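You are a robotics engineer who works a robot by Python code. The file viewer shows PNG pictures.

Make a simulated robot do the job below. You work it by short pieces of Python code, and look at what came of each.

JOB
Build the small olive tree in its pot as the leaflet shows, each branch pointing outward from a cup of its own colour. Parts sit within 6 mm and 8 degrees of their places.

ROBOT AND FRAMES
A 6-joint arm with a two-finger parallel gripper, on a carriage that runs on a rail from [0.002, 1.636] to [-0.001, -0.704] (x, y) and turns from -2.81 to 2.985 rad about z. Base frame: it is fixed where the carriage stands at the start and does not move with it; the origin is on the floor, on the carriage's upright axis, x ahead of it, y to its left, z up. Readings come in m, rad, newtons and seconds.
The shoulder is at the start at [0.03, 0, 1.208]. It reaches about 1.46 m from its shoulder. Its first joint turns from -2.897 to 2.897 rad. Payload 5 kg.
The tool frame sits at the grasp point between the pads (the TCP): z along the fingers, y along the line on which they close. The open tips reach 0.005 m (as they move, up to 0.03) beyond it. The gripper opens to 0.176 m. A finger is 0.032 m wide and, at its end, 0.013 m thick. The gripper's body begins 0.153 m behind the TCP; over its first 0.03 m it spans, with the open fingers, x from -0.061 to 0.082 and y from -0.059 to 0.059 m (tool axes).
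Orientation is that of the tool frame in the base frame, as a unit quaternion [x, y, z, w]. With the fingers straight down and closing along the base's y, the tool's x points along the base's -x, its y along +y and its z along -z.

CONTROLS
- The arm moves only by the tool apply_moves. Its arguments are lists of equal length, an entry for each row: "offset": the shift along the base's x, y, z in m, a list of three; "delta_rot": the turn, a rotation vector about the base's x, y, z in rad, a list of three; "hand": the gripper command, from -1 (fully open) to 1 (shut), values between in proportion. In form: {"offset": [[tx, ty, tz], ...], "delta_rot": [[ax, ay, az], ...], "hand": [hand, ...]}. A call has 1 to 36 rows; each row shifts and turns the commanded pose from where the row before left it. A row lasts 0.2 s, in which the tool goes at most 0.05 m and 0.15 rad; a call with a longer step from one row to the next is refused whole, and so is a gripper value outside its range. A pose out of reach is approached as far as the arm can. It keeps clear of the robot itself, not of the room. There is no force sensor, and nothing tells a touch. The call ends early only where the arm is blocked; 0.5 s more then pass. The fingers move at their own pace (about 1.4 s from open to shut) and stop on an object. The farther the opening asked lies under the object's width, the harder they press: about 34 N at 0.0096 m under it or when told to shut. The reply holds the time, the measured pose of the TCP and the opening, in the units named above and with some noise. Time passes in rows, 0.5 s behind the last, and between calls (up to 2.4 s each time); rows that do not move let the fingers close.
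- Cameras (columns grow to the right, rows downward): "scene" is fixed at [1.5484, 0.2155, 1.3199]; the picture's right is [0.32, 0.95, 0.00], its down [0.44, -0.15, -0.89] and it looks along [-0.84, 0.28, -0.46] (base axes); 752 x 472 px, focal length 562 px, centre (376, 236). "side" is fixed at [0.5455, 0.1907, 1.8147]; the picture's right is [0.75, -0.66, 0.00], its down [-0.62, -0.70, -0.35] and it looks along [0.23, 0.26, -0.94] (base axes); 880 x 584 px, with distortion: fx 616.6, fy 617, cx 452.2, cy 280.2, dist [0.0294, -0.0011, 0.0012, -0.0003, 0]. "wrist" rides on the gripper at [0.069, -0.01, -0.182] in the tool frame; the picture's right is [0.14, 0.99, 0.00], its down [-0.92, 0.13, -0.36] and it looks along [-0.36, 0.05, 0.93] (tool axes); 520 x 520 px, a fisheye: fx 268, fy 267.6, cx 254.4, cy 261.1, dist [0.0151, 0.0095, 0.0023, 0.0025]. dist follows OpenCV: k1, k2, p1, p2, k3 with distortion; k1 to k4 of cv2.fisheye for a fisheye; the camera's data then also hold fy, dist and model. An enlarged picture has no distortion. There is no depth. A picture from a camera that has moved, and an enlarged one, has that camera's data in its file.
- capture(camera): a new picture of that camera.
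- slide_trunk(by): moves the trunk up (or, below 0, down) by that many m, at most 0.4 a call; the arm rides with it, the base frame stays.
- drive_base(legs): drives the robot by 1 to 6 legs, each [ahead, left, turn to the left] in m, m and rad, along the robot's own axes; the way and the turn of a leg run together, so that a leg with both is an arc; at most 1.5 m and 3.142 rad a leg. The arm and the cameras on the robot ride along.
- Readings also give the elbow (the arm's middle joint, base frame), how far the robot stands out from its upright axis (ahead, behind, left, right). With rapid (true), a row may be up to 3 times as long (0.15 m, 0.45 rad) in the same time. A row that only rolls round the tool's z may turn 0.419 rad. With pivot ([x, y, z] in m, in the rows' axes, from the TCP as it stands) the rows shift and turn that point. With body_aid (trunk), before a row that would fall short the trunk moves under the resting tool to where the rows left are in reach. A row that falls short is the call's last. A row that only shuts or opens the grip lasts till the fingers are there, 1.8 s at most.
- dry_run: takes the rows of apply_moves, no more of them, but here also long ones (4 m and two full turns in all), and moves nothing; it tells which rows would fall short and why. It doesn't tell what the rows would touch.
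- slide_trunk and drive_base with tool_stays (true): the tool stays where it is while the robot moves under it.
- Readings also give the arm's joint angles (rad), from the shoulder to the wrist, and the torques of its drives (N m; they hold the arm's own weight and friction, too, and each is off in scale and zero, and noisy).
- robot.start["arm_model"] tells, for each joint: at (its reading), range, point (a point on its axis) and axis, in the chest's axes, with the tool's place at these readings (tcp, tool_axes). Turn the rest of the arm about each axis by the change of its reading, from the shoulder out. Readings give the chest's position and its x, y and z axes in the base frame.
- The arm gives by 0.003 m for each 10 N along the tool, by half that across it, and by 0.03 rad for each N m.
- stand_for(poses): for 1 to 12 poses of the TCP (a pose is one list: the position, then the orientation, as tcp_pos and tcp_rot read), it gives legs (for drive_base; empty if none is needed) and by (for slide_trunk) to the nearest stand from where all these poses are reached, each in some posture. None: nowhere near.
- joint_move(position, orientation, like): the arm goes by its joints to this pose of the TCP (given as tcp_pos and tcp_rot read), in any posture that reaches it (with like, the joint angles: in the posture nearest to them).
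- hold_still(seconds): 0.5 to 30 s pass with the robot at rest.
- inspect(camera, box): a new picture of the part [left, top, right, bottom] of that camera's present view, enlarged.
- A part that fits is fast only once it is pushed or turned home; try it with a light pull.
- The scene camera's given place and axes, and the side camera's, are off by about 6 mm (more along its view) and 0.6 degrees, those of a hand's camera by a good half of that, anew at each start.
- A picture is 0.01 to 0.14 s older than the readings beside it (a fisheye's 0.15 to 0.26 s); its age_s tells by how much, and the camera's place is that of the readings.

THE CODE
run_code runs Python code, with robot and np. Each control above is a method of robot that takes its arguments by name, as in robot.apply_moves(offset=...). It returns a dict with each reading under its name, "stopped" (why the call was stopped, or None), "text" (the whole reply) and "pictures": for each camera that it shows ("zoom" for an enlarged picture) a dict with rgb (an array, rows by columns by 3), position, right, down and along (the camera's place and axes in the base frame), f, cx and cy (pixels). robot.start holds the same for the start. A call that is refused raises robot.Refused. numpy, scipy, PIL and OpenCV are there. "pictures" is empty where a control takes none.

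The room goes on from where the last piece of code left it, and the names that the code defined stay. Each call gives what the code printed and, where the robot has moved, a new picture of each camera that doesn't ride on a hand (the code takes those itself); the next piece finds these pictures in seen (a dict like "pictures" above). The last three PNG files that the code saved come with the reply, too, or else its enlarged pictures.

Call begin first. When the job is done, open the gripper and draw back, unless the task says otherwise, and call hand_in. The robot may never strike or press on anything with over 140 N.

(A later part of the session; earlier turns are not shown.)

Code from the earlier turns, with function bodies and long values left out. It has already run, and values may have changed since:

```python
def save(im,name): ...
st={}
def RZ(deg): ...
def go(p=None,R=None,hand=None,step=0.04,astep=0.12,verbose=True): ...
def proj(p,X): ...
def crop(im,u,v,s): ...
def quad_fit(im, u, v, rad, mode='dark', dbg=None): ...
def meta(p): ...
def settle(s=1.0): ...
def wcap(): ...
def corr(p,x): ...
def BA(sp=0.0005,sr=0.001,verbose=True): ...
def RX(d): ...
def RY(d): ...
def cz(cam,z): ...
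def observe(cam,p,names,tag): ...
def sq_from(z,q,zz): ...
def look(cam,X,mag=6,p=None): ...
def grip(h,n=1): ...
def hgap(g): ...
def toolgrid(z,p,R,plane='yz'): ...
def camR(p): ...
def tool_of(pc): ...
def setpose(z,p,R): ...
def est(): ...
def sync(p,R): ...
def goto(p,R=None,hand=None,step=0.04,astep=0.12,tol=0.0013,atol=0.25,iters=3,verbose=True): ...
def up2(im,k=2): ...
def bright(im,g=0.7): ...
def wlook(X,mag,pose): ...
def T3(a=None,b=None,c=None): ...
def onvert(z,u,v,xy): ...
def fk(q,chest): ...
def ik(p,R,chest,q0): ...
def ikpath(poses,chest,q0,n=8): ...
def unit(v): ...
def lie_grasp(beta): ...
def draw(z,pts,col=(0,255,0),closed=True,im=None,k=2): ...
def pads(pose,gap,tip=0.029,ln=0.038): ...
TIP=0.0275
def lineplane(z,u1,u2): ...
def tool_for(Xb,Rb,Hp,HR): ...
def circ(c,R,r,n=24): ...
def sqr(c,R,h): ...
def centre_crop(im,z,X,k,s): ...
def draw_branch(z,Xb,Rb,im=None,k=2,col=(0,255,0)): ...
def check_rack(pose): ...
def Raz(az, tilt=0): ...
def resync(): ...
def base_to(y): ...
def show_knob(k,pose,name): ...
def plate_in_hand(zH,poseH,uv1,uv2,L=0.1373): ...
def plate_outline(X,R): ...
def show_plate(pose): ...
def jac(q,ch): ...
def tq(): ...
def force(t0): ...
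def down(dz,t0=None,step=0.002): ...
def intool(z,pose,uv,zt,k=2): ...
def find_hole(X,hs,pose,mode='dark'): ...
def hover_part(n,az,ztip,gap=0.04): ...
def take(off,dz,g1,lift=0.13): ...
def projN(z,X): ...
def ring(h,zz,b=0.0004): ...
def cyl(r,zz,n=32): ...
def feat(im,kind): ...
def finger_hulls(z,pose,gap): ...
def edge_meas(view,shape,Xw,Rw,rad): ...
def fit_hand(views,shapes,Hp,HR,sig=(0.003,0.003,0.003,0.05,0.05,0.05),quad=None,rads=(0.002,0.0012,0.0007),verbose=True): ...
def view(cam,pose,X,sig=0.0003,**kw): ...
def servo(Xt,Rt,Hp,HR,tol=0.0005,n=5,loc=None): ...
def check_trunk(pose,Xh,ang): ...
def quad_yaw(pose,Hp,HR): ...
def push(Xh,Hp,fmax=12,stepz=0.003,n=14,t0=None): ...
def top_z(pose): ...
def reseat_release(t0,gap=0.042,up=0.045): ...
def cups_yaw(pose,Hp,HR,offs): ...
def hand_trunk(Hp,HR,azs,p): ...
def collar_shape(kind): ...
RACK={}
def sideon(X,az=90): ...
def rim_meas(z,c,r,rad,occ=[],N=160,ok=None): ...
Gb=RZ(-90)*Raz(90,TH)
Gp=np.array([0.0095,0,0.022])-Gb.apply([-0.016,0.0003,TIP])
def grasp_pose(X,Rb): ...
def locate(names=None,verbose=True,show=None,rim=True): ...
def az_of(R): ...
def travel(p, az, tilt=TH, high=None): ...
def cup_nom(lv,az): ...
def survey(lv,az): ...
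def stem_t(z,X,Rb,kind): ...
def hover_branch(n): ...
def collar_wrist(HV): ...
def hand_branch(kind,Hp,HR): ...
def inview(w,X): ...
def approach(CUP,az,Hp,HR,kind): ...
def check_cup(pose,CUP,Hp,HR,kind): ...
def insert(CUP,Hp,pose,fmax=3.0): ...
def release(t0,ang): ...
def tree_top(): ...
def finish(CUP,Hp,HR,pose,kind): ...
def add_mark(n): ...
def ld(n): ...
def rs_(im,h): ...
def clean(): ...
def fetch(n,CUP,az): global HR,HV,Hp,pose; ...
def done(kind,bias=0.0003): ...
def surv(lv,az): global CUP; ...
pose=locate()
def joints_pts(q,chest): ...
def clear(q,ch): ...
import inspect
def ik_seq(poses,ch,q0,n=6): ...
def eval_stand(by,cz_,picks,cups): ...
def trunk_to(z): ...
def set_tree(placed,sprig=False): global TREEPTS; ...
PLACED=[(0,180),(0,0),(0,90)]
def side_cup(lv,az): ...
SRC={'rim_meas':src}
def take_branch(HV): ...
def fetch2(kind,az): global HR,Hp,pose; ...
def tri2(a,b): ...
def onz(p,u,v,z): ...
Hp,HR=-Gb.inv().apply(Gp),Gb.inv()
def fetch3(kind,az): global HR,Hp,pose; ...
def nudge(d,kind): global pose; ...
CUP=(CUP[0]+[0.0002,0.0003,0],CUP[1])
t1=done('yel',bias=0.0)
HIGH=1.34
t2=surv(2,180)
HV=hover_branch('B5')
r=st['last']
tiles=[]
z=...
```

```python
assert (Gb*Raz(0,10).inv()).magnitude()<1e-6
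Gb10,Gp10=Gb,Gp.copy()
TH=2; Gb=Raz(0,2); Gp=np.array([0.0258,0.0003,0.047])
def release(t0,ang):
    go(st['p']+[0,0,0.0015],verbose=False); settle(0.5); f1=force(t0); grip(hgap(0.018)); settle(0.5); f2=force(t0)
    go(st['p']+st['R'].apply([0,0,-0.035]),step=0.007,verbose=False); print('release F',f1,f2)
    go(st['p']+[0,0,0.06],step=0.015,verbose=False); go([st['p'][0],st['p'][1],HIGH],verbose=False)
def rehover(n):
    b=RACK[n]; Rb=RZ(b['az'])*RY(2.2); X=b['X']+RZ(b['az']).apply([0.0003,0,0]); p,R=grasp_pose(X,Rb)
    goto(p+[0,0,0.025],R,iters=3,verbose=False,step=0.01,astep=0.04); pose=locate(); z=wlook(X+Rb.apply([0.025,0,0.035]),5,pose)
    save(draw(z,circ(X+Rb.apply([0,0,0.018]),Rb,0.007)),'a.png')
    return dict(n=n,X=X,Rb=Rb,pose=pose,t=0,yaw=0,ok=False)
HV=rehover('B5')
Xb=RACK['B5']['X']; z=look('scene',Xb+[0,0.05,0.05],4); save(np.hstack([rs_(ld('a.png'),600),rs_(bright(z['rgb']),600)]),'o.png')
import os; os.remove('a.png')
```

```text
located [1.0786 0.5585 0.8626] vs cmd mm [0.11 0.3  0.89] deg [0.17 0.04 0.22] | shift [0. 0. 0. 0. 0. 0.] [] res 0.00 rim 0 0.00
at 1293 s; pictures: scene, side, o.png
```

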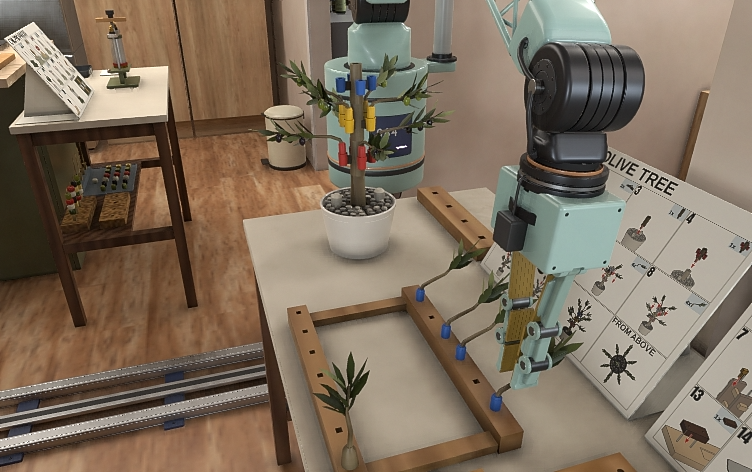

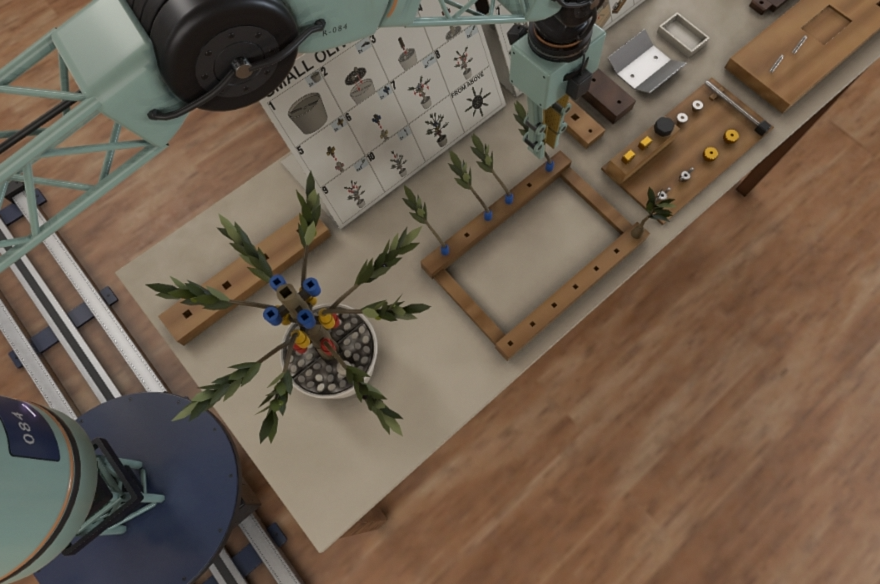

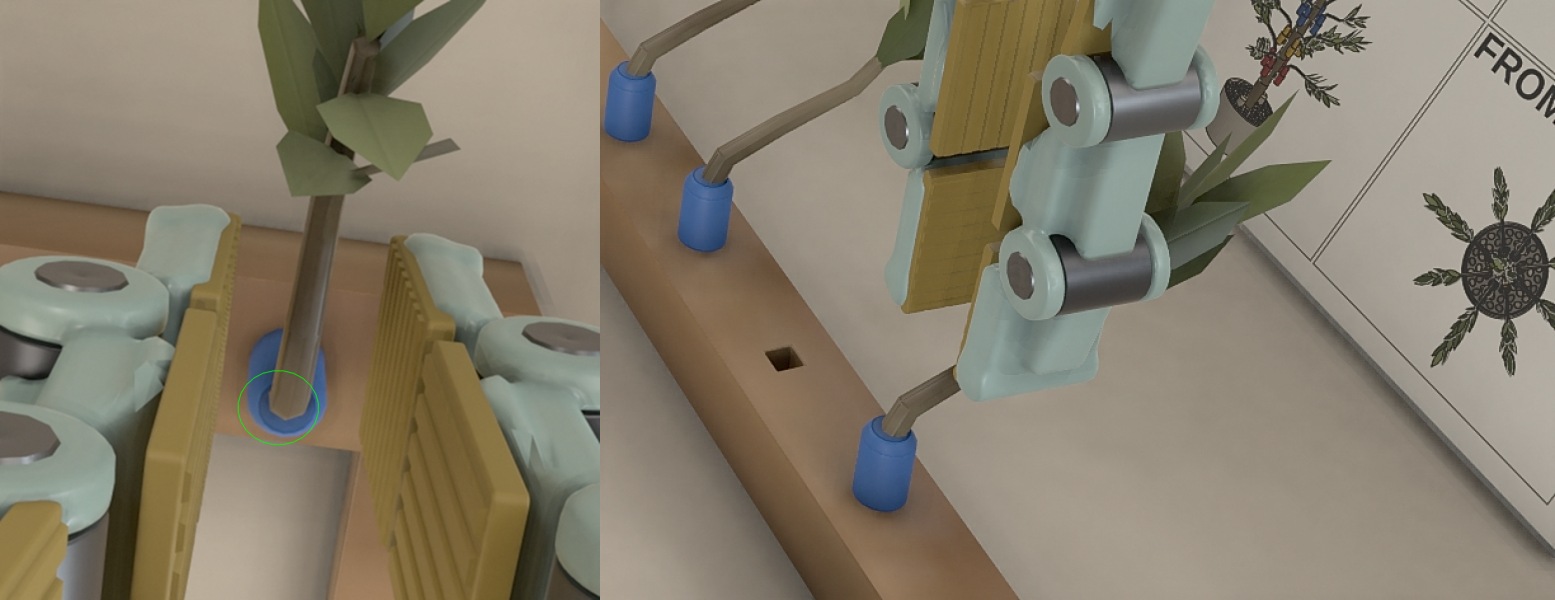

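```python
fetch2('blue',180)
```

```text
collar off mm [ 1.5581 -1.3308 -0.2151]
pre-grasp err [ 0.5 -0.7 -0.4]
grasp err [ 0.3 -0.6 -0.6]
gap 0.0059 F [ 0.1 -0.1 -0.5] err [ 0.2238 -0.6394 -0.5975]
  pull F [-0.3 -0.6 -0. ]
  pull F [-0.2 -0.2 -0.2]
  pull F [-0.2 -0.   0. ]
 located [0.7991 0.5853 1.069 ] vs cmd mm [-0.65 -0.48  2.05] deg [-0.26  0.17 -0.38] | shift [-0.7 -0.2 -0.2 -0.1  0.   0.1] ['b1', 'b2', 'b3', 'b0'] res 0.16 rim 111 0.05
fit d mm [-0.18 -0.51  0.54] deg [ 0.39 -0.47  0.11] sd [0.13 0.14 0.16] [0.12 0.08 0.17] view shifts [[-0.1, -0.1, -0.1], [0.1, 0.1, 0.1]] n [142, 99] med res mm 0.123
 view gap [-0.21 -0.26 -0.11] gap 0.0059
  servo err mm [ 0.28 -0.32  0.21] deg [-0.39  0.08 -0.25]
  servo err mm [ 0.39 -0.15 -0.01] deg [ 0.15 -0.11  0.29]
{'n': ['b2', 'b0', 'F0'], 'nrim': 71, 'mres': 1.382073195428674, 'rimres': 0.04498224137015211}
at 1323 s; pictures: scene, side, pre.png
```

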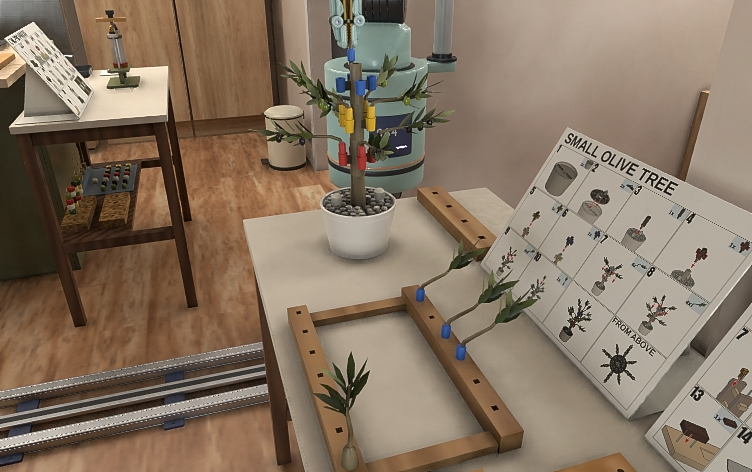

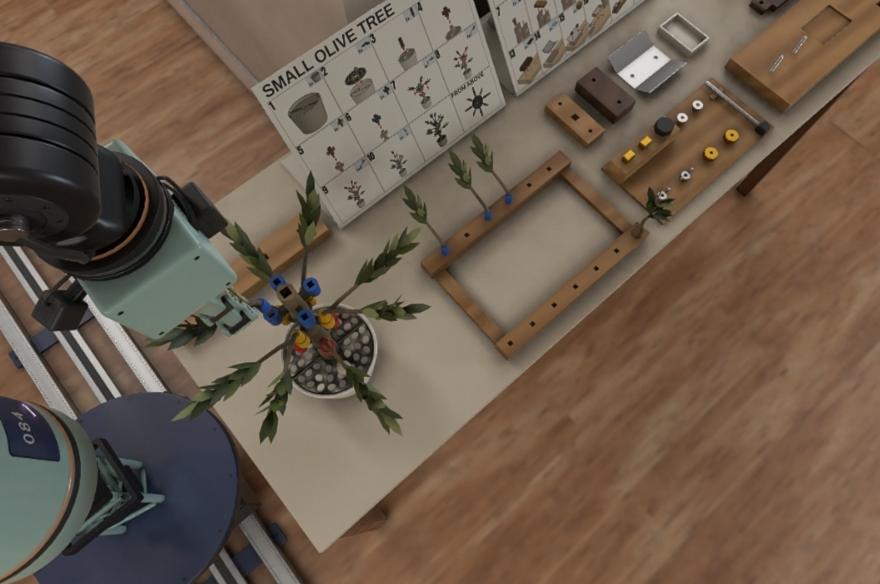

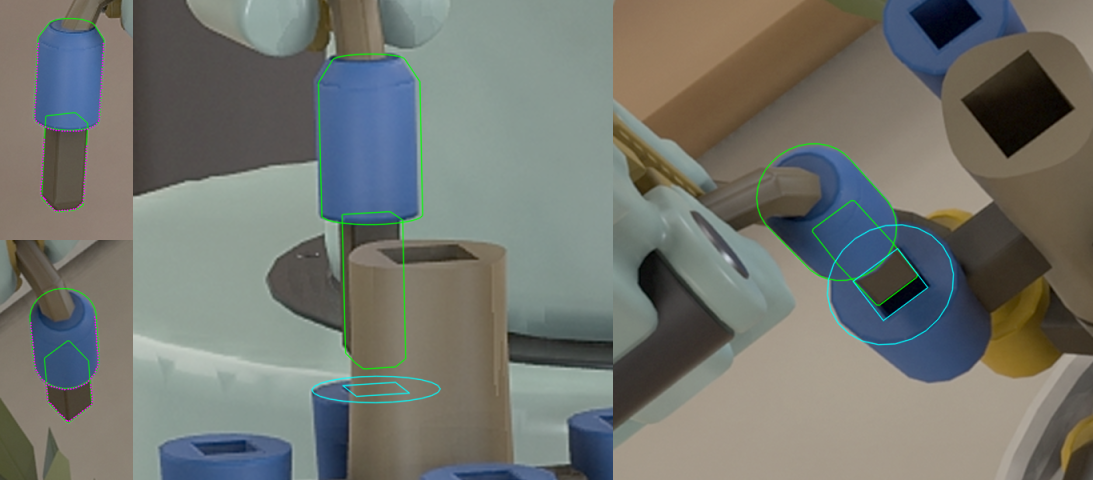

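```python
go(st['p']+[0.0002,0.0003,0],verbose=False)
t1=done('blue',bias=0.0); PLACED.append((2,180)); set_tree(PLACED)
t2=surv(2,270); print(st['loc'],st['last']['joint angles']); save(np.hstack([t1,t2]),'o.png')
eval_stand(0.72,1.2,['B0'],[])
```

```text
21.0:[0.3, -0.0, -0.9] 18.5:[0.2, -0.1, -0.4] 16.0:[0.3, 0.0, -0.2] 13.5:[-0.2, -0.1, 0.1] 11.0:[-0.0, -0.1, 0.1] 8.5:[0.2, -0.1, 0.2] 6.0:[0.1, -0.0, -0.6] 3.5:[0.2, 0.2, -0.2] 1.0:[-0.3, 0.0, 0.5] -0.2:[0.1, 0.1, 0.1] -1.4:[-0.3, 0.1, 1.5] -2.6:[-0.3, 0.0, 2.5]
seat off mm [ 0.4008  0.2042 -0.5043]
release F [-0.3  0.1  0.7] [ 0.1  0.  -0.1]
tree top off mm [-0.06  0.22] ang -0.70
 located [0.5548 0.4362 1.1797] vs cmd mm [0.13 0.44 0.88] deg [-0.04 -0.33 -0.13] | shift [ 0.1  1.4  0.1  0.6 -0.2 -0.5] ['b1', 'b2', 'F0'] res 1.11 rim 72 0.08
cup 2 270 off nominal mm [-0.547   0.7204  0.    ] L 7.63 ang 269.15 res 0.10
{'n': ['b1', 'b2', 'F0'], 'nrim': 72, 'mres': 1.1088162216738666, 'rimres': 0.0825165008730285} [0.56, 0.19, 0.0, 1.808, 0.035, 1.152, -2.152]
0.72 1.2 B0 0.82/0.48/0.05
at 1355 s; pictures: scene, side, o.png
```

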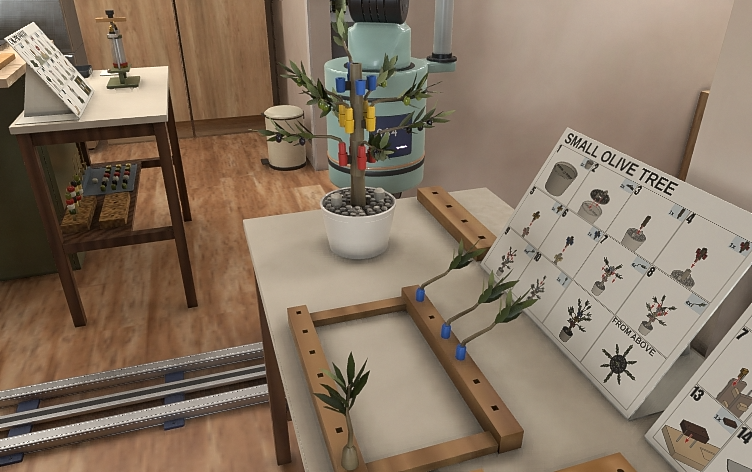

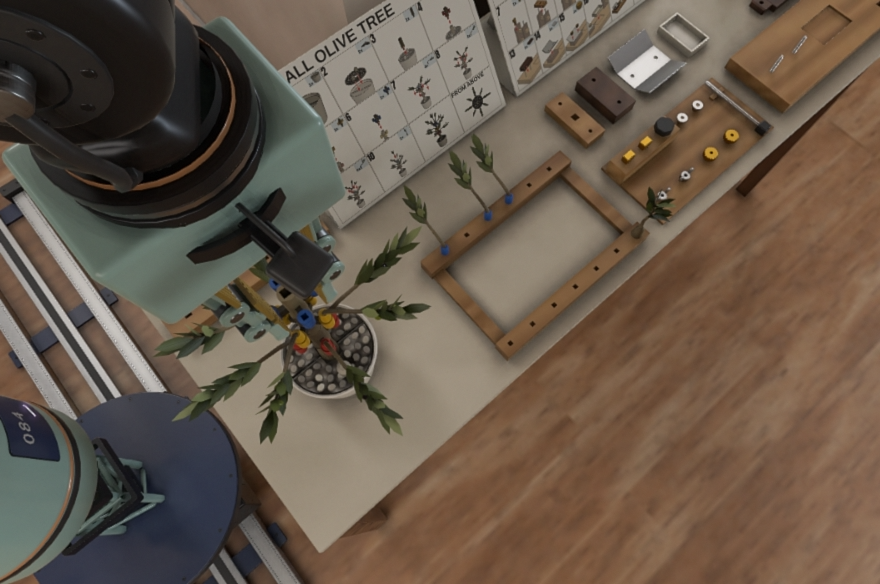

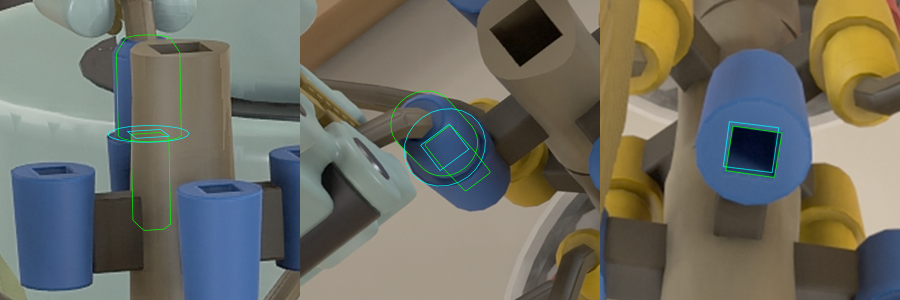

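```python
src=inspect.getsource(travel).replace('tilt=TH','tilt=2'); SRC['travel']=src; exec(src)
b=RACK['B0']; p,R=grasp_pose(b['X'],RZ(90)*RY(2.2))
grip(hgap(0.022)); travel([0.82,0.56,HIGH],90); side_cup(2,270); go([p[0],p[1],1.0],R,verbose=False); go([p[0],p[1],0.91],R,step=0.02); settle(0.5)
X=np.array([0.76,0.51,1.04]); save(np.hstack([rs_(bright(look('side',X,4)['rgb']),600),rs_(bright(look('scene',X,4)['rgb']),600)]),'b.png')
```

```text
2 270 off mm [-0.55  0.31] L 7.60 ang -0.69 res 0.07
at [0.8184, 0.555, 0.9103] err mm [-0.1 -2.9  0.3] rot err deg [0.31 0.16 0.08] gap 0.022 q [0.178, 0.817, 0.0, 1.738, -0.122, 0.581, 1.496]
at 1366 s; pictures: scene, side, b.png
```

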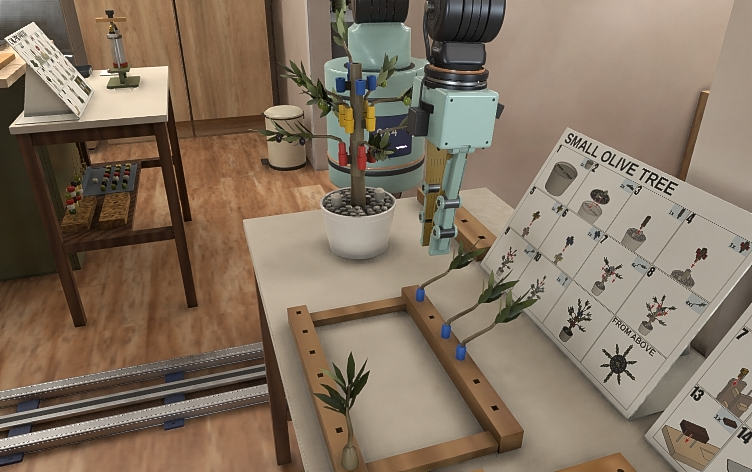

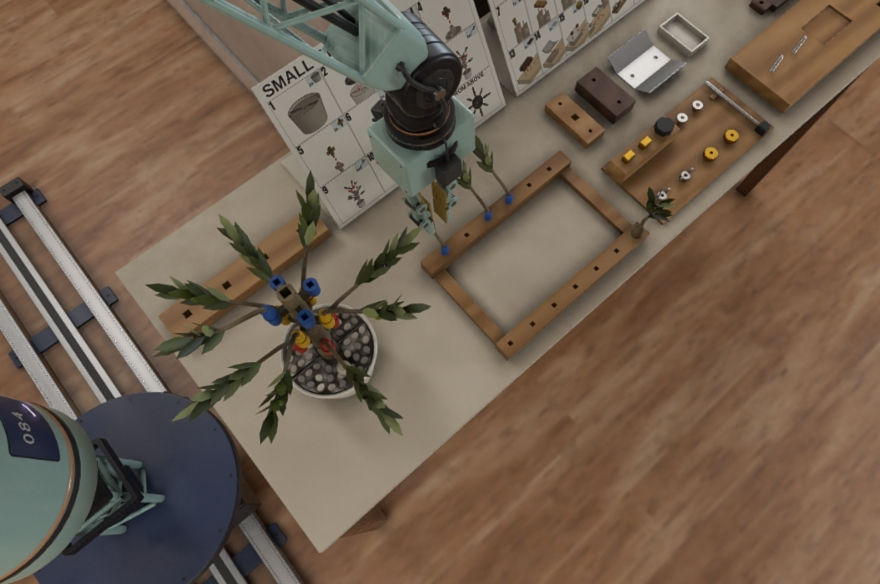

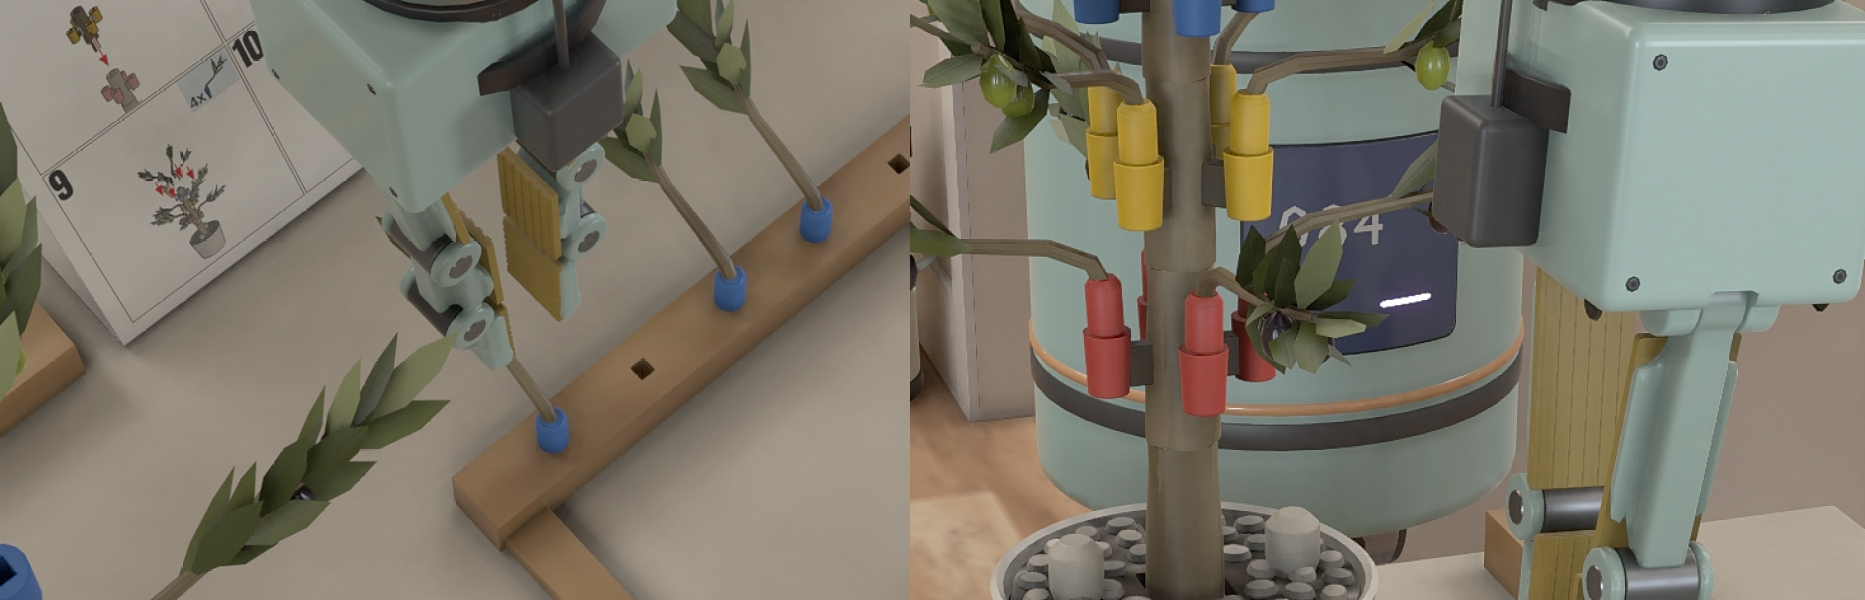

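```python
HV=rehover('B0'); r=st['last']; print(r['elbow'],clear(r['joint angles'],r['chest position']))
fetch2('blue',270)
```

```text
located [0.8176 0.5579 0.8625] vs cmd mm [-0.89 -0.24  0.81] deg [-0.19  0.26  0.04] | shift [-1.1  0.1  0.5  0.3  0.3 -0.2] [] res 0.00 rim 65 0.07
[0.5524, 0.6318, 1.5804] 0.05965390554344989
collar off mm [ 1.4272 -0.5216 -0.1139]
pre-grasp err [ 1.4 -1.1 -0.3]
grasp err [-0.6  1.3 -0.1]
gap 0.0055 F [ 0.1 -0.4 -0.1] err [ 0.0157 -1.5996 -0.1623]
  pull F [-0.3  0.   0.3]
  pull F [-0.5  0.   0.2]
  pull F [-0.6 -0.   0.8]
 located [0.799  0.587  1.0676] vs cmd mm [-0.67  1.16  0.63] deg [-0.08  0.08  0.03] | shift [-1.  -0.2  0.3  0.1  0.9  1.3] ['b1', 'b2', 'b3', 'b0'] res 0.24 rim 115 0.04
fit d mm [ 0.75 -0.53 -0.04] deg [-0.98 -0.1   0.09] sd [0.13 0.14 0.16] [0.11 0.08 0.17] view shifts [[-0.1, -0.1, -0.1], [0.1, 0.1, 0.1]] n [143, 98] med res mm 0.112
 view gap [-0.21 -0.26 -0.12] gap 0.0055
  servo err mm [-0.66  1.13  1.42] deg [ 0.23 -0.15  0.1 ]
  servo err mm [ 0.24 -0.47  0.01] deg [-0.23  0.06  0.08]
  servo err mm [-0.86  0.03  0.11] deg [-0.28  0.04  0.07]
  servo err mm [ 0.33 -0.47 -0.68] deg [ 0.27 -0.1  -0.42]
  servo err mm [ 0.22 -0.3  -0.31] deg [ 0.22 -0.05  0.06]
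{'n': ['F0'], 'nrim': 68, 'mres': 1.4816337829825683, 'rimres': 0.04899424301684816}
at 1407 s; pictures: scene, side, pre.png
```

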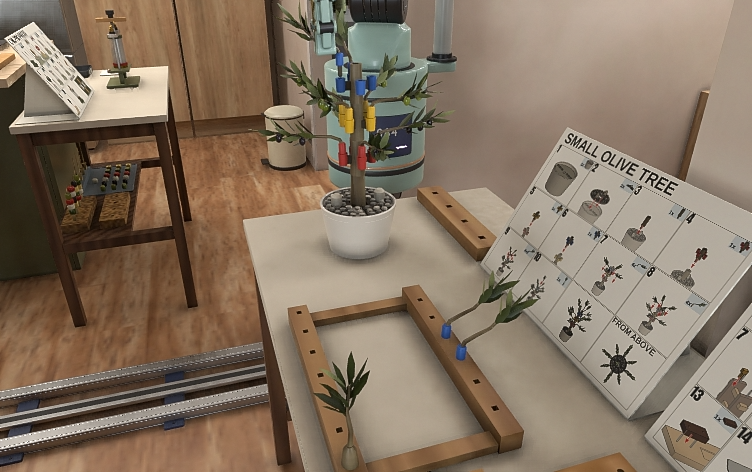

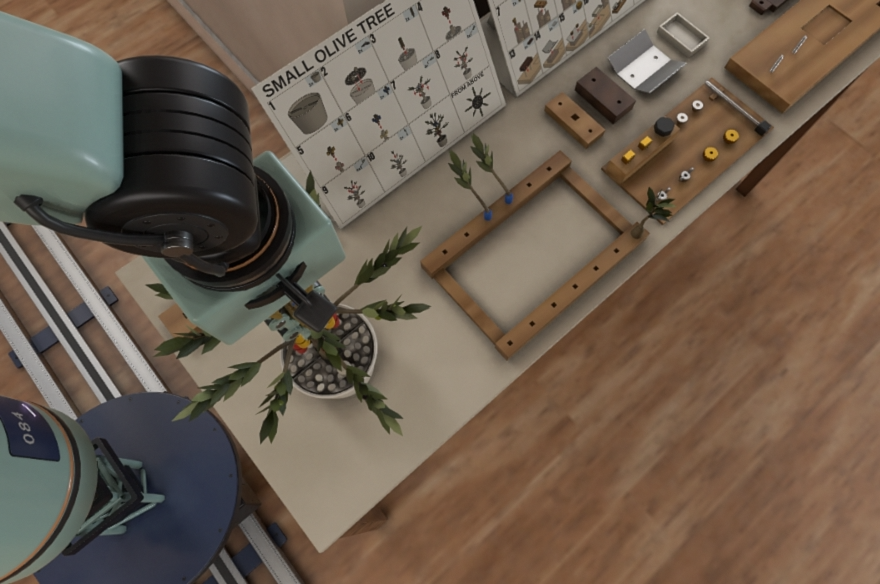

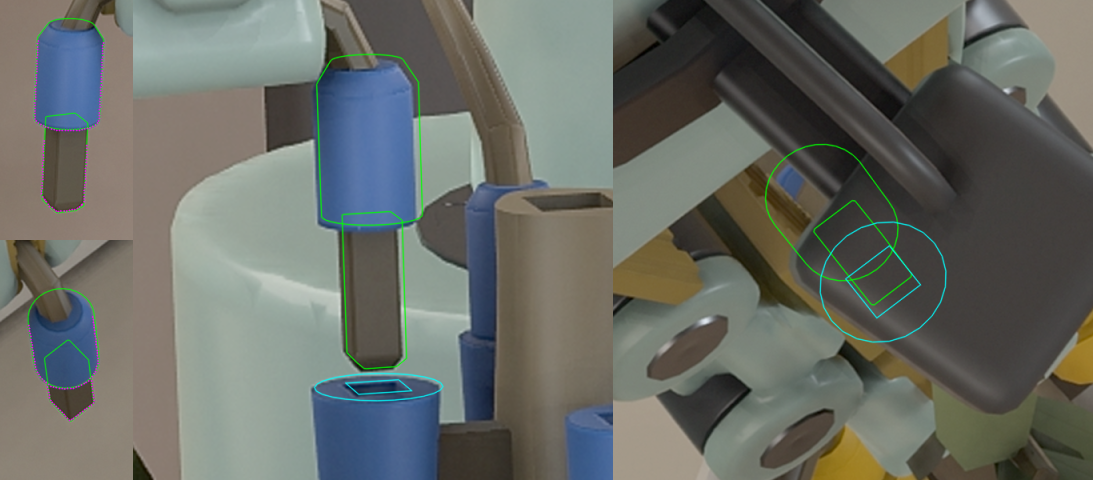

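```python
go(st['p']+[0.0001,0.0004,0],verbose=False)
t1=done('blue',bias=0.0); PLACED.append((2,270)); set_tree(PLACED)
t2=surv(2,90); print(st['loc'],st['last']['joint angles']); save(np.hstack([t1,t2]),'o.png')
eval_stand(0.72,1.2,['B3','B2'],[(2,90),(2,0)])
```

```text
20.7:[0.3, 0.1, -0.6] 18.2:[0.0, -0.3, 0.0] 15.7:[0.1, -0.1, 0.1] 13.2:[-0.1, -0.0, -0.2] 10.7:[0.0, 0.2, 0.2] 8.2:[-0.0, -0.3, 0.2] 5.7:[0.3, 0.0, -0.4] 3.2:[0.2, 0.1, -0.2] 0.7:[0.1, 0.0, -0.6] -0.5:[0.1, -0.2, -0.1] -1.7:[-0.1, 0.0, 1.1] -2.9:[-0.1, -0.3, 4.5]
seat off mm [-0.0955 -0.2465 -0.842 ]
release F [-0.1  0.   1.2] [-0.1  0.1  0.2]
tree top off mm [-0.35 -0.18] ang -0.52
 located [0.5523 0.5683 1.1791] vs cmd mm [-1.01 -1.09  0.31] deg [-0.1  -0.01  0.12] | shift [-0.6 -1.2  0.2 -0.5  1.1  0.2] ['b1', 'b3', 'b0'] res 0.20 rim 76 0.05
cup 2 90 off nominal mm [0.0785 0.3439 0.    ] L 7.62 ang 89.39 res 0.12
{'n': ['b1', 'b3', 'b0'], 'nrim': 76, 'mres': 0.2021394915506711, 'rimres': 0.0498911284275399} [0.204, 0.072, 0.0, 1.958, -0.038, 1.1, 1.375]
0.72 1.2 B3 0.88/0.77/0.10 | B2 0.90/0.67/0.11 | c2/90 0.38/0.69/0.24 | c2/0 0.19/0.80/0.23
at 1441 s; pictures: scene, side, o.png
```

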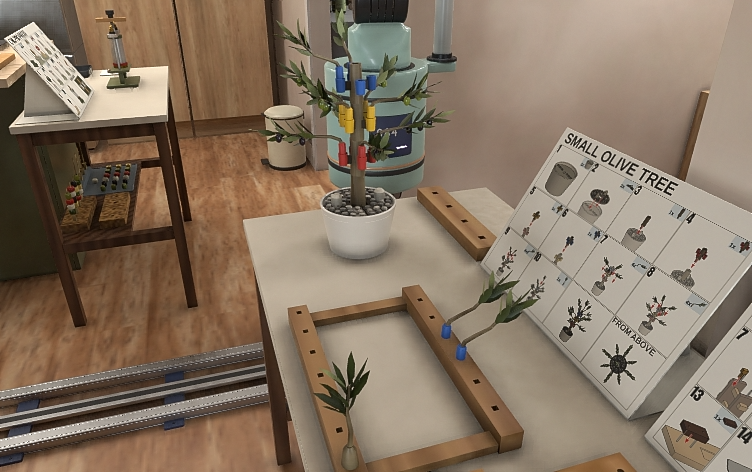

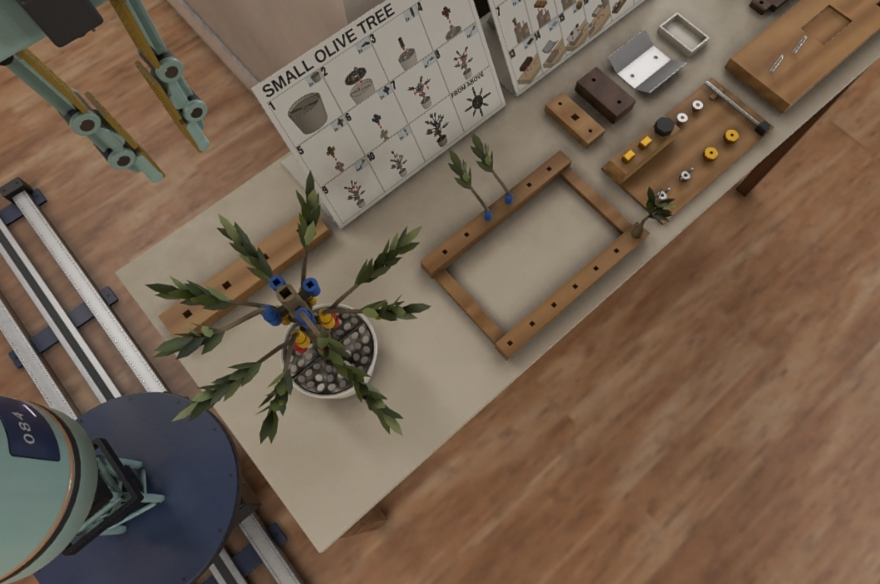

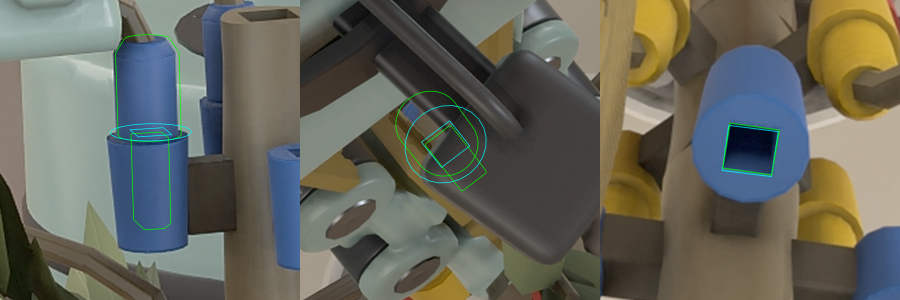

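```python
side_cup(2,90)
def hover2(n):
    b=RACK[n]; p,R=grasp_pose(b['X'],RZ(90)*RY(2.2))
    grip(hgap(0.022)); travel([0.83,0.56,HIGH],90); go([p[0],p[1],1.0],R,verbose=False); go([p[0],p[1],0.91],R,step=0.03,verbose=False)
    HV=rehover(n); r=st['last']; print(r['elbow'],clear(r['joint angles'],r['chest position'])); return HV
HV=hover2('B3'); fetch2('blue',90)
```

```text
2 90 off mm [0.25 0.17] L 7.61 ang -0.32 res 0.06
 located [0.9749 0.5584 0.8625] vs cmd mm [0.4  0.19 0.81] deg [-0.   -0.14  0.4 ] | shift [0. 0. 0. 0. 0. 0.] [] res 0.00 rim 0 0.00
[0.6063, 0.6358, 1.4867] 0.10787142256930767
collar off mm [ 2.18   -2.0018 -0.2643]
pre-grasp err [-0.3  1.1 -0.5]
grasp err [0.2 0.1 0.1]
gap 0.0057 F [ 0.2 -0.2  0. ] err [ 0.4635 -0.527   0.3466]
  pull F [ 0.3 -0.8 -0.5]
  pull F [-0.2 -0.2  0.4]
  pull F [-0.3  0.1 -0.1]
 located [0.7988 0.5852 1.069 ] vs cmd mm [-0.95 -0.59  1.97] deg [0.14 0.31 0.15] | shift [-0.7 -0.9  0.5 -0.3  0.9  0.2] ['b1', 'b2', 'b3', 'b0'] res 0.14 rim 110 0.04
fit d mm [-0.6  -0.17  0.53] deg [0.25 0.03 0.12] sd [0.13 0.14 0.16] [0.12 0.08 0.17] view shifts [[-0.1, -0.1, -0.1], [0.1, 0.1, 0.1]] n [142, 99] med res mm 0.122
 view gap [-0.21 -0.28 -0.11] gap 0.0057
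  servo err mm [-2.59 -0.53  0.19] deg [-0.21  0.01 -0.16]
  servo err mm [ 0.8   0.2  -0.22] deg [ 0.28 -0.13  0.35]
  servo err mm [-0.37  0.87 -0.2 ] deg [ 0.22 -0.13 -0.15]
  servo err mm [ 0.12 -0.82 -0.31] deg [-0.18  0.01 -0.14]
  servo err mm [-0.88 -0.63 -0.7 ] deg [-0.17 -0.01 -0.14]
  servo err mm [ 0.96  0.45 -0.72] deg [ 0.28 -0.13  0.36]
{'n': ['b1', 'b3', 'b0', 'F0'], 'nrim': 64, 'mres': 1.504050820335421, 'rimres': 0.058012125071414844}
at 1487 s; pictures: scene, side, pre.png
```

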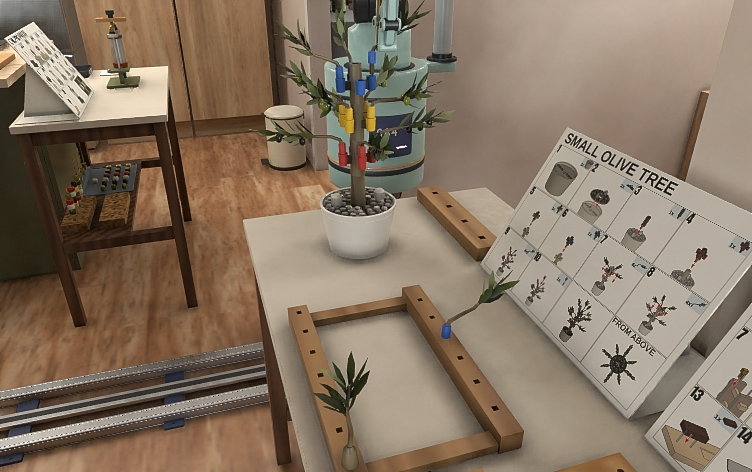

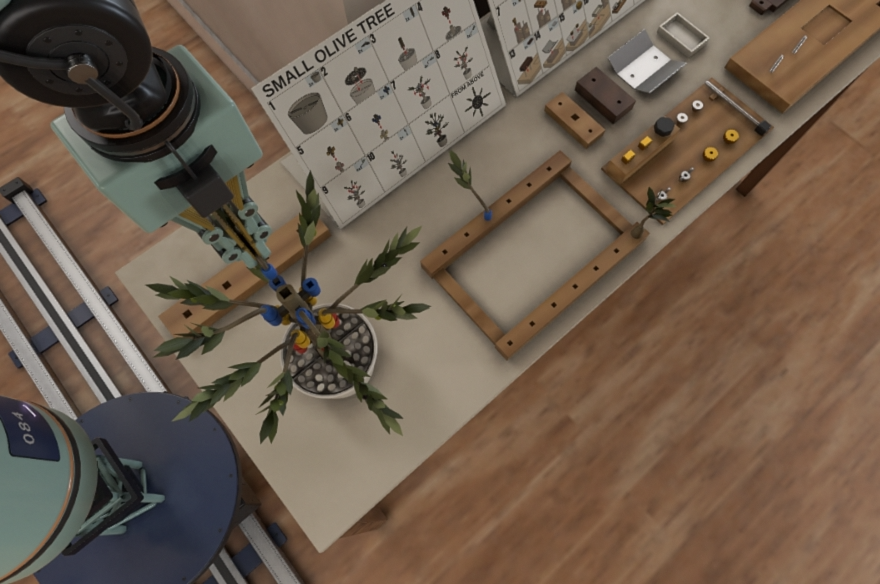

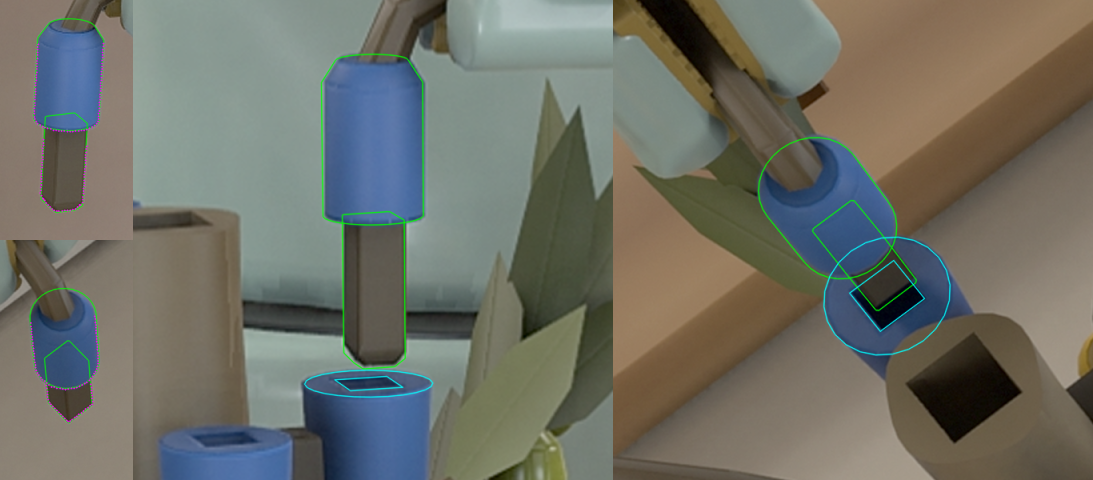

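```python
def centre(kind,tgt=(0,0),tol=0.00045,n=5):
    global pose
    for i in range(n):
        e=pose[0]+pose[1].apply(Hp)-CUP[0]; e=e[:2]-np.array(tgt)/1000
        if np.abs(e).max()<tol: break
        go(st['p']-0.6*np.array([e[0],e[1],0]),verbose=False); settle(0.9); pose=locate(verbose=False); print('off mm',np.round((pose[0]+pose[1].apply(Hp)-CUP[0])*1000,2))
    check_cup(pose,CUP,Hp,HR,kind)
centre('blue')
```

```text
off mm [-0.38 -0.03 23.  ]
at 1488 s; pictures: scene, side, b.png
```

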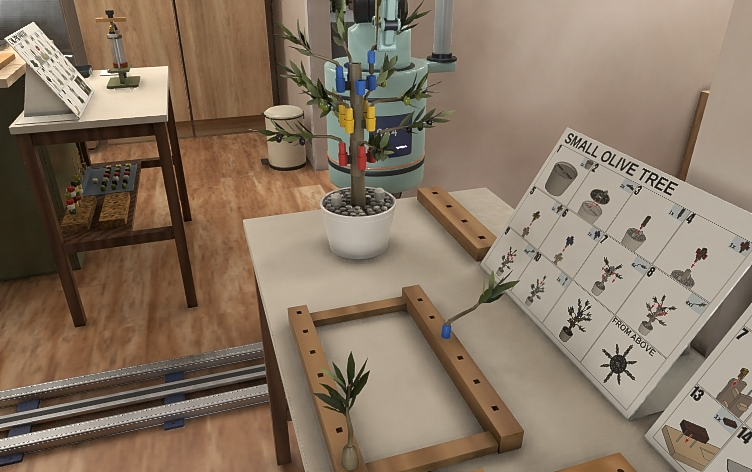

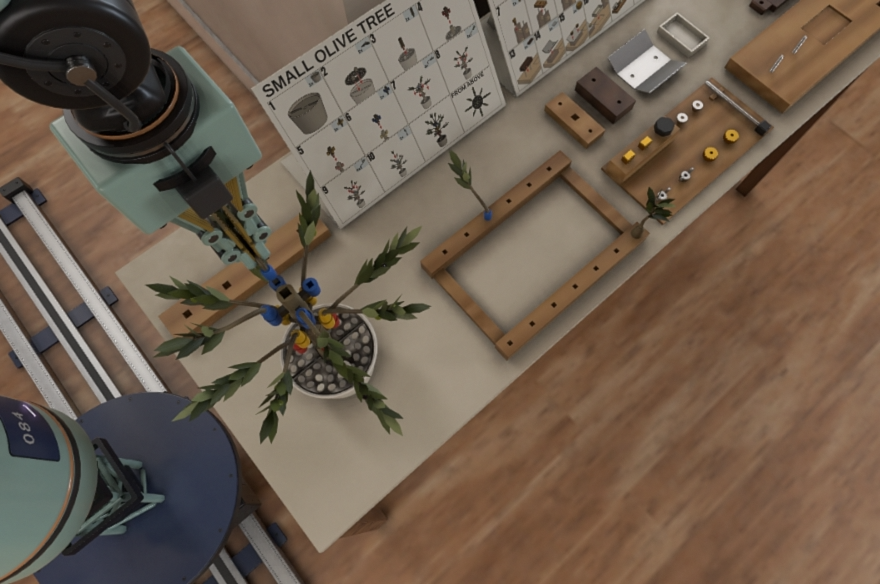

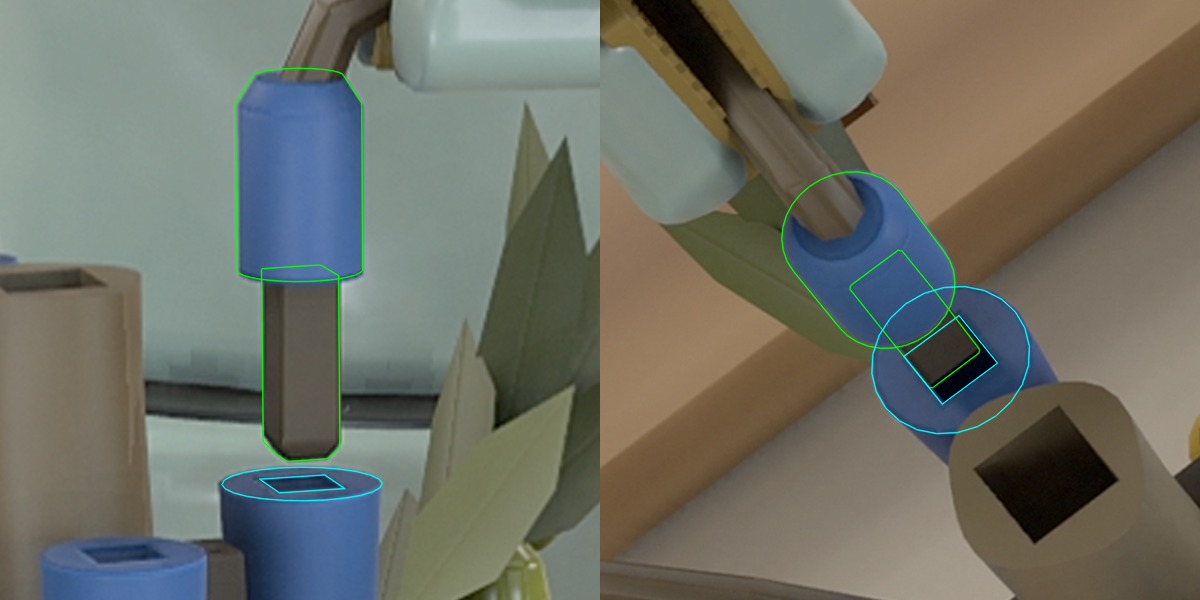

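```python
t1=done('blue',bias=0.0); PLACED.append((2,90)); set_tree(PLACED)
t2=surv(2,0); print(st['loc'],st['last']['joint angles']); save(np.hstack([t1,t2]),'o.png')
eval_stand(0.72,1.2,['B2'],[(2,0)])
```

```text
20.5:[-0.0, 0.1, 0.5] 18.0:[0.1, 0.5, 0.3] 15.5:[0.2, -0.0, -0.2] 13.0:[0.0, -0.3, 0.0] 10.5:[-0.1, -0.1, 0.2] 8.0:[-0.1, -0.1, -0.3] 5.5:[-0.1, -0.0, -0.1] 3.0:[0.1, 0.2, 0.2] 1.8:[0.3, -0.2, -0.4] 0.6:[0.1, -0.1, -0.2] -0.6:[0.0, -0.1, 0.2] -1.8:[-0.1, 0.1, 0.0] -3.0:[-0.1, 0.4, 3.1]
seat off mm [ 0.3999 -0.0618 -0.1462]
release F [0.  0.2 0.9] [ 0.  -0.1  0.2]
tree top off mm [0.21 0.39] ang -0.91
 located [0.6194 0.5046 1.1797] vs cmd mm [-1.35  1.3   0.89] deg [-0.03  0.36 -0.43] | shift [-0.9  0.2  0.9  0.5  0.4 -1.6] ['b3', 'b0', 'F0'] res 1.39 rim 79 0.04
cup 2 0 off nominal mm [0.0783 0.2469 0.    ] L 7.62 ang -1.22 res 0.14
{'n': ['b3', 'b0', 'F0'], 'nrim': 79, 'mres': 1.3853258496509786, 'rimres': 0.04050912532319663} [0.333, 0.269, 0.0, 1.698, -0.014, 1.21, 2.813]
0.72 1.2 B2 0.90/0.67/0.11 | c2/0 0.19/0.80/0.23
at 1520 s; pictures: scene, side, o.png
```

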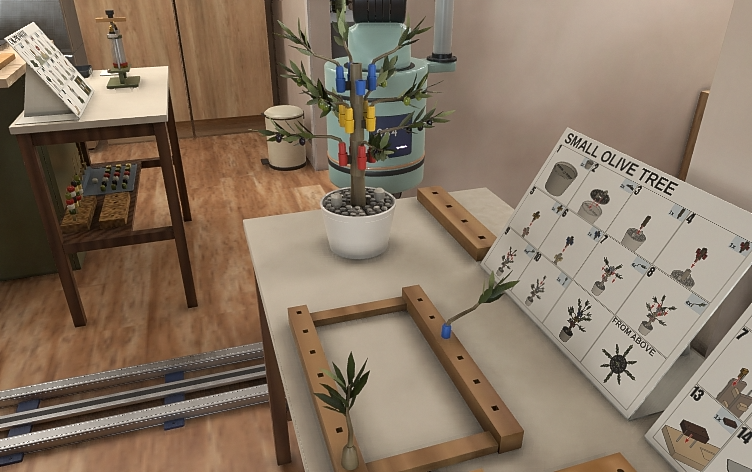

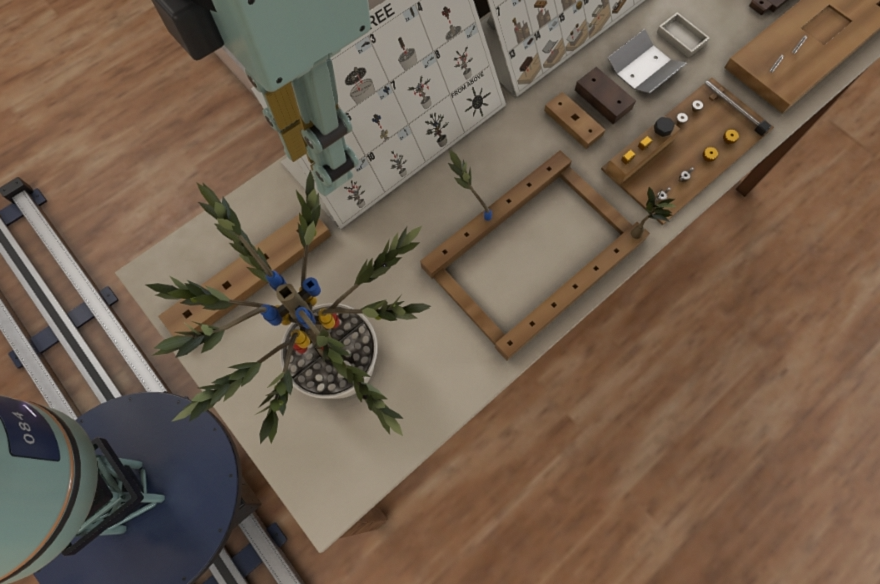

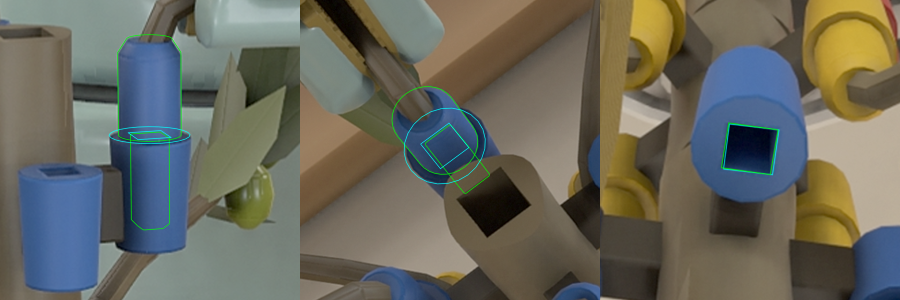

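```python
side_cup(2,0)
HV=hover2('B2'); fetch2('blue',0)
a=ld('pre.png'); centre('blue')
```

```text
2 0 off mm [ 0.19 -0.12] L 7.60 ang -0.56 res 0.12
 located [0.9223 0.557  0.8614] vs cmd mm [-0.23 -1.14 -0.27] deg [-0.06  0.07 -0.02] | shift [0. 0. 0. 0. 0. 0.] [] res 0.00 rim 0 0.00
[0.587, 0.6336, 1.5247] 0.11901636448970919
collar off mm [ 1.9749 -1.9504 -0.3034]
pre-grasp err [0.  0.6 1.4]
grasp err [ 0.4 -1.  -0.5]
gap 0.0056 F [-0.  -0.5 -0. ] err [ 0.3635 -0.9855 -0.5343]
  pull F [-0.6 -1.6  0.4]
  pull F [-0.2  0.1  0.4]
  pull F [ 0.1 -0.2 -0.3]
 located [0.7995 0.5841 1.0671] vs cmd mm [-0.17 -1.66  0.14] deg [-0.15 -0.03  0.16] | shift [-1.6 -0.7  0.1 -0.4  0.5 -1.2] ['b1', 'b2', 'b3', 'b0'] res 0.24 rim 108 0.06
fit d mm [ 0.53 -0.39  0.48] deg [ 0.36 -0.09  0.11] sd [0.13 0.14 0.16] [0.12 0.08 0.17] view shifts [[-0.1, -0.1, -0.1], [0.1, 0.1, 0.1]] n [142, 99] med res mm 0.124
 view gap [-0.2  -0.25 -0.1 ] gap 0.0056
  servo err mm [-2.74  1.29 -0.4 ] deg [0.05 0.25 0.02]
  servo err mm [-0.02 -0.79 -0.69] deg [-0.1  -0.25  0.01]
  servo err mm [0.45 0.14 0.27] deg [-0.1  -0.21  0.02]
  servo err mm [-1.    0.36  0.65] deg [0.08 0.22 0.02]
  servo err mm [-0.32 -0.96 -0.02] deg [0.12 0.24 0.05]
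  servo err mm [ 1.41 -0.26  0.17] deg [-0.09 -0.23  0.02]
{'n': ['b2', 'b0', 'F0'], 'nrim': 67, 'mres': 1.6408874724077973, 'rimres': 0.06891236174914224}
off mm [ 0.44  0.08 23.58]
at 1566 s; pictures: scene, side, pre.png, b.png
```

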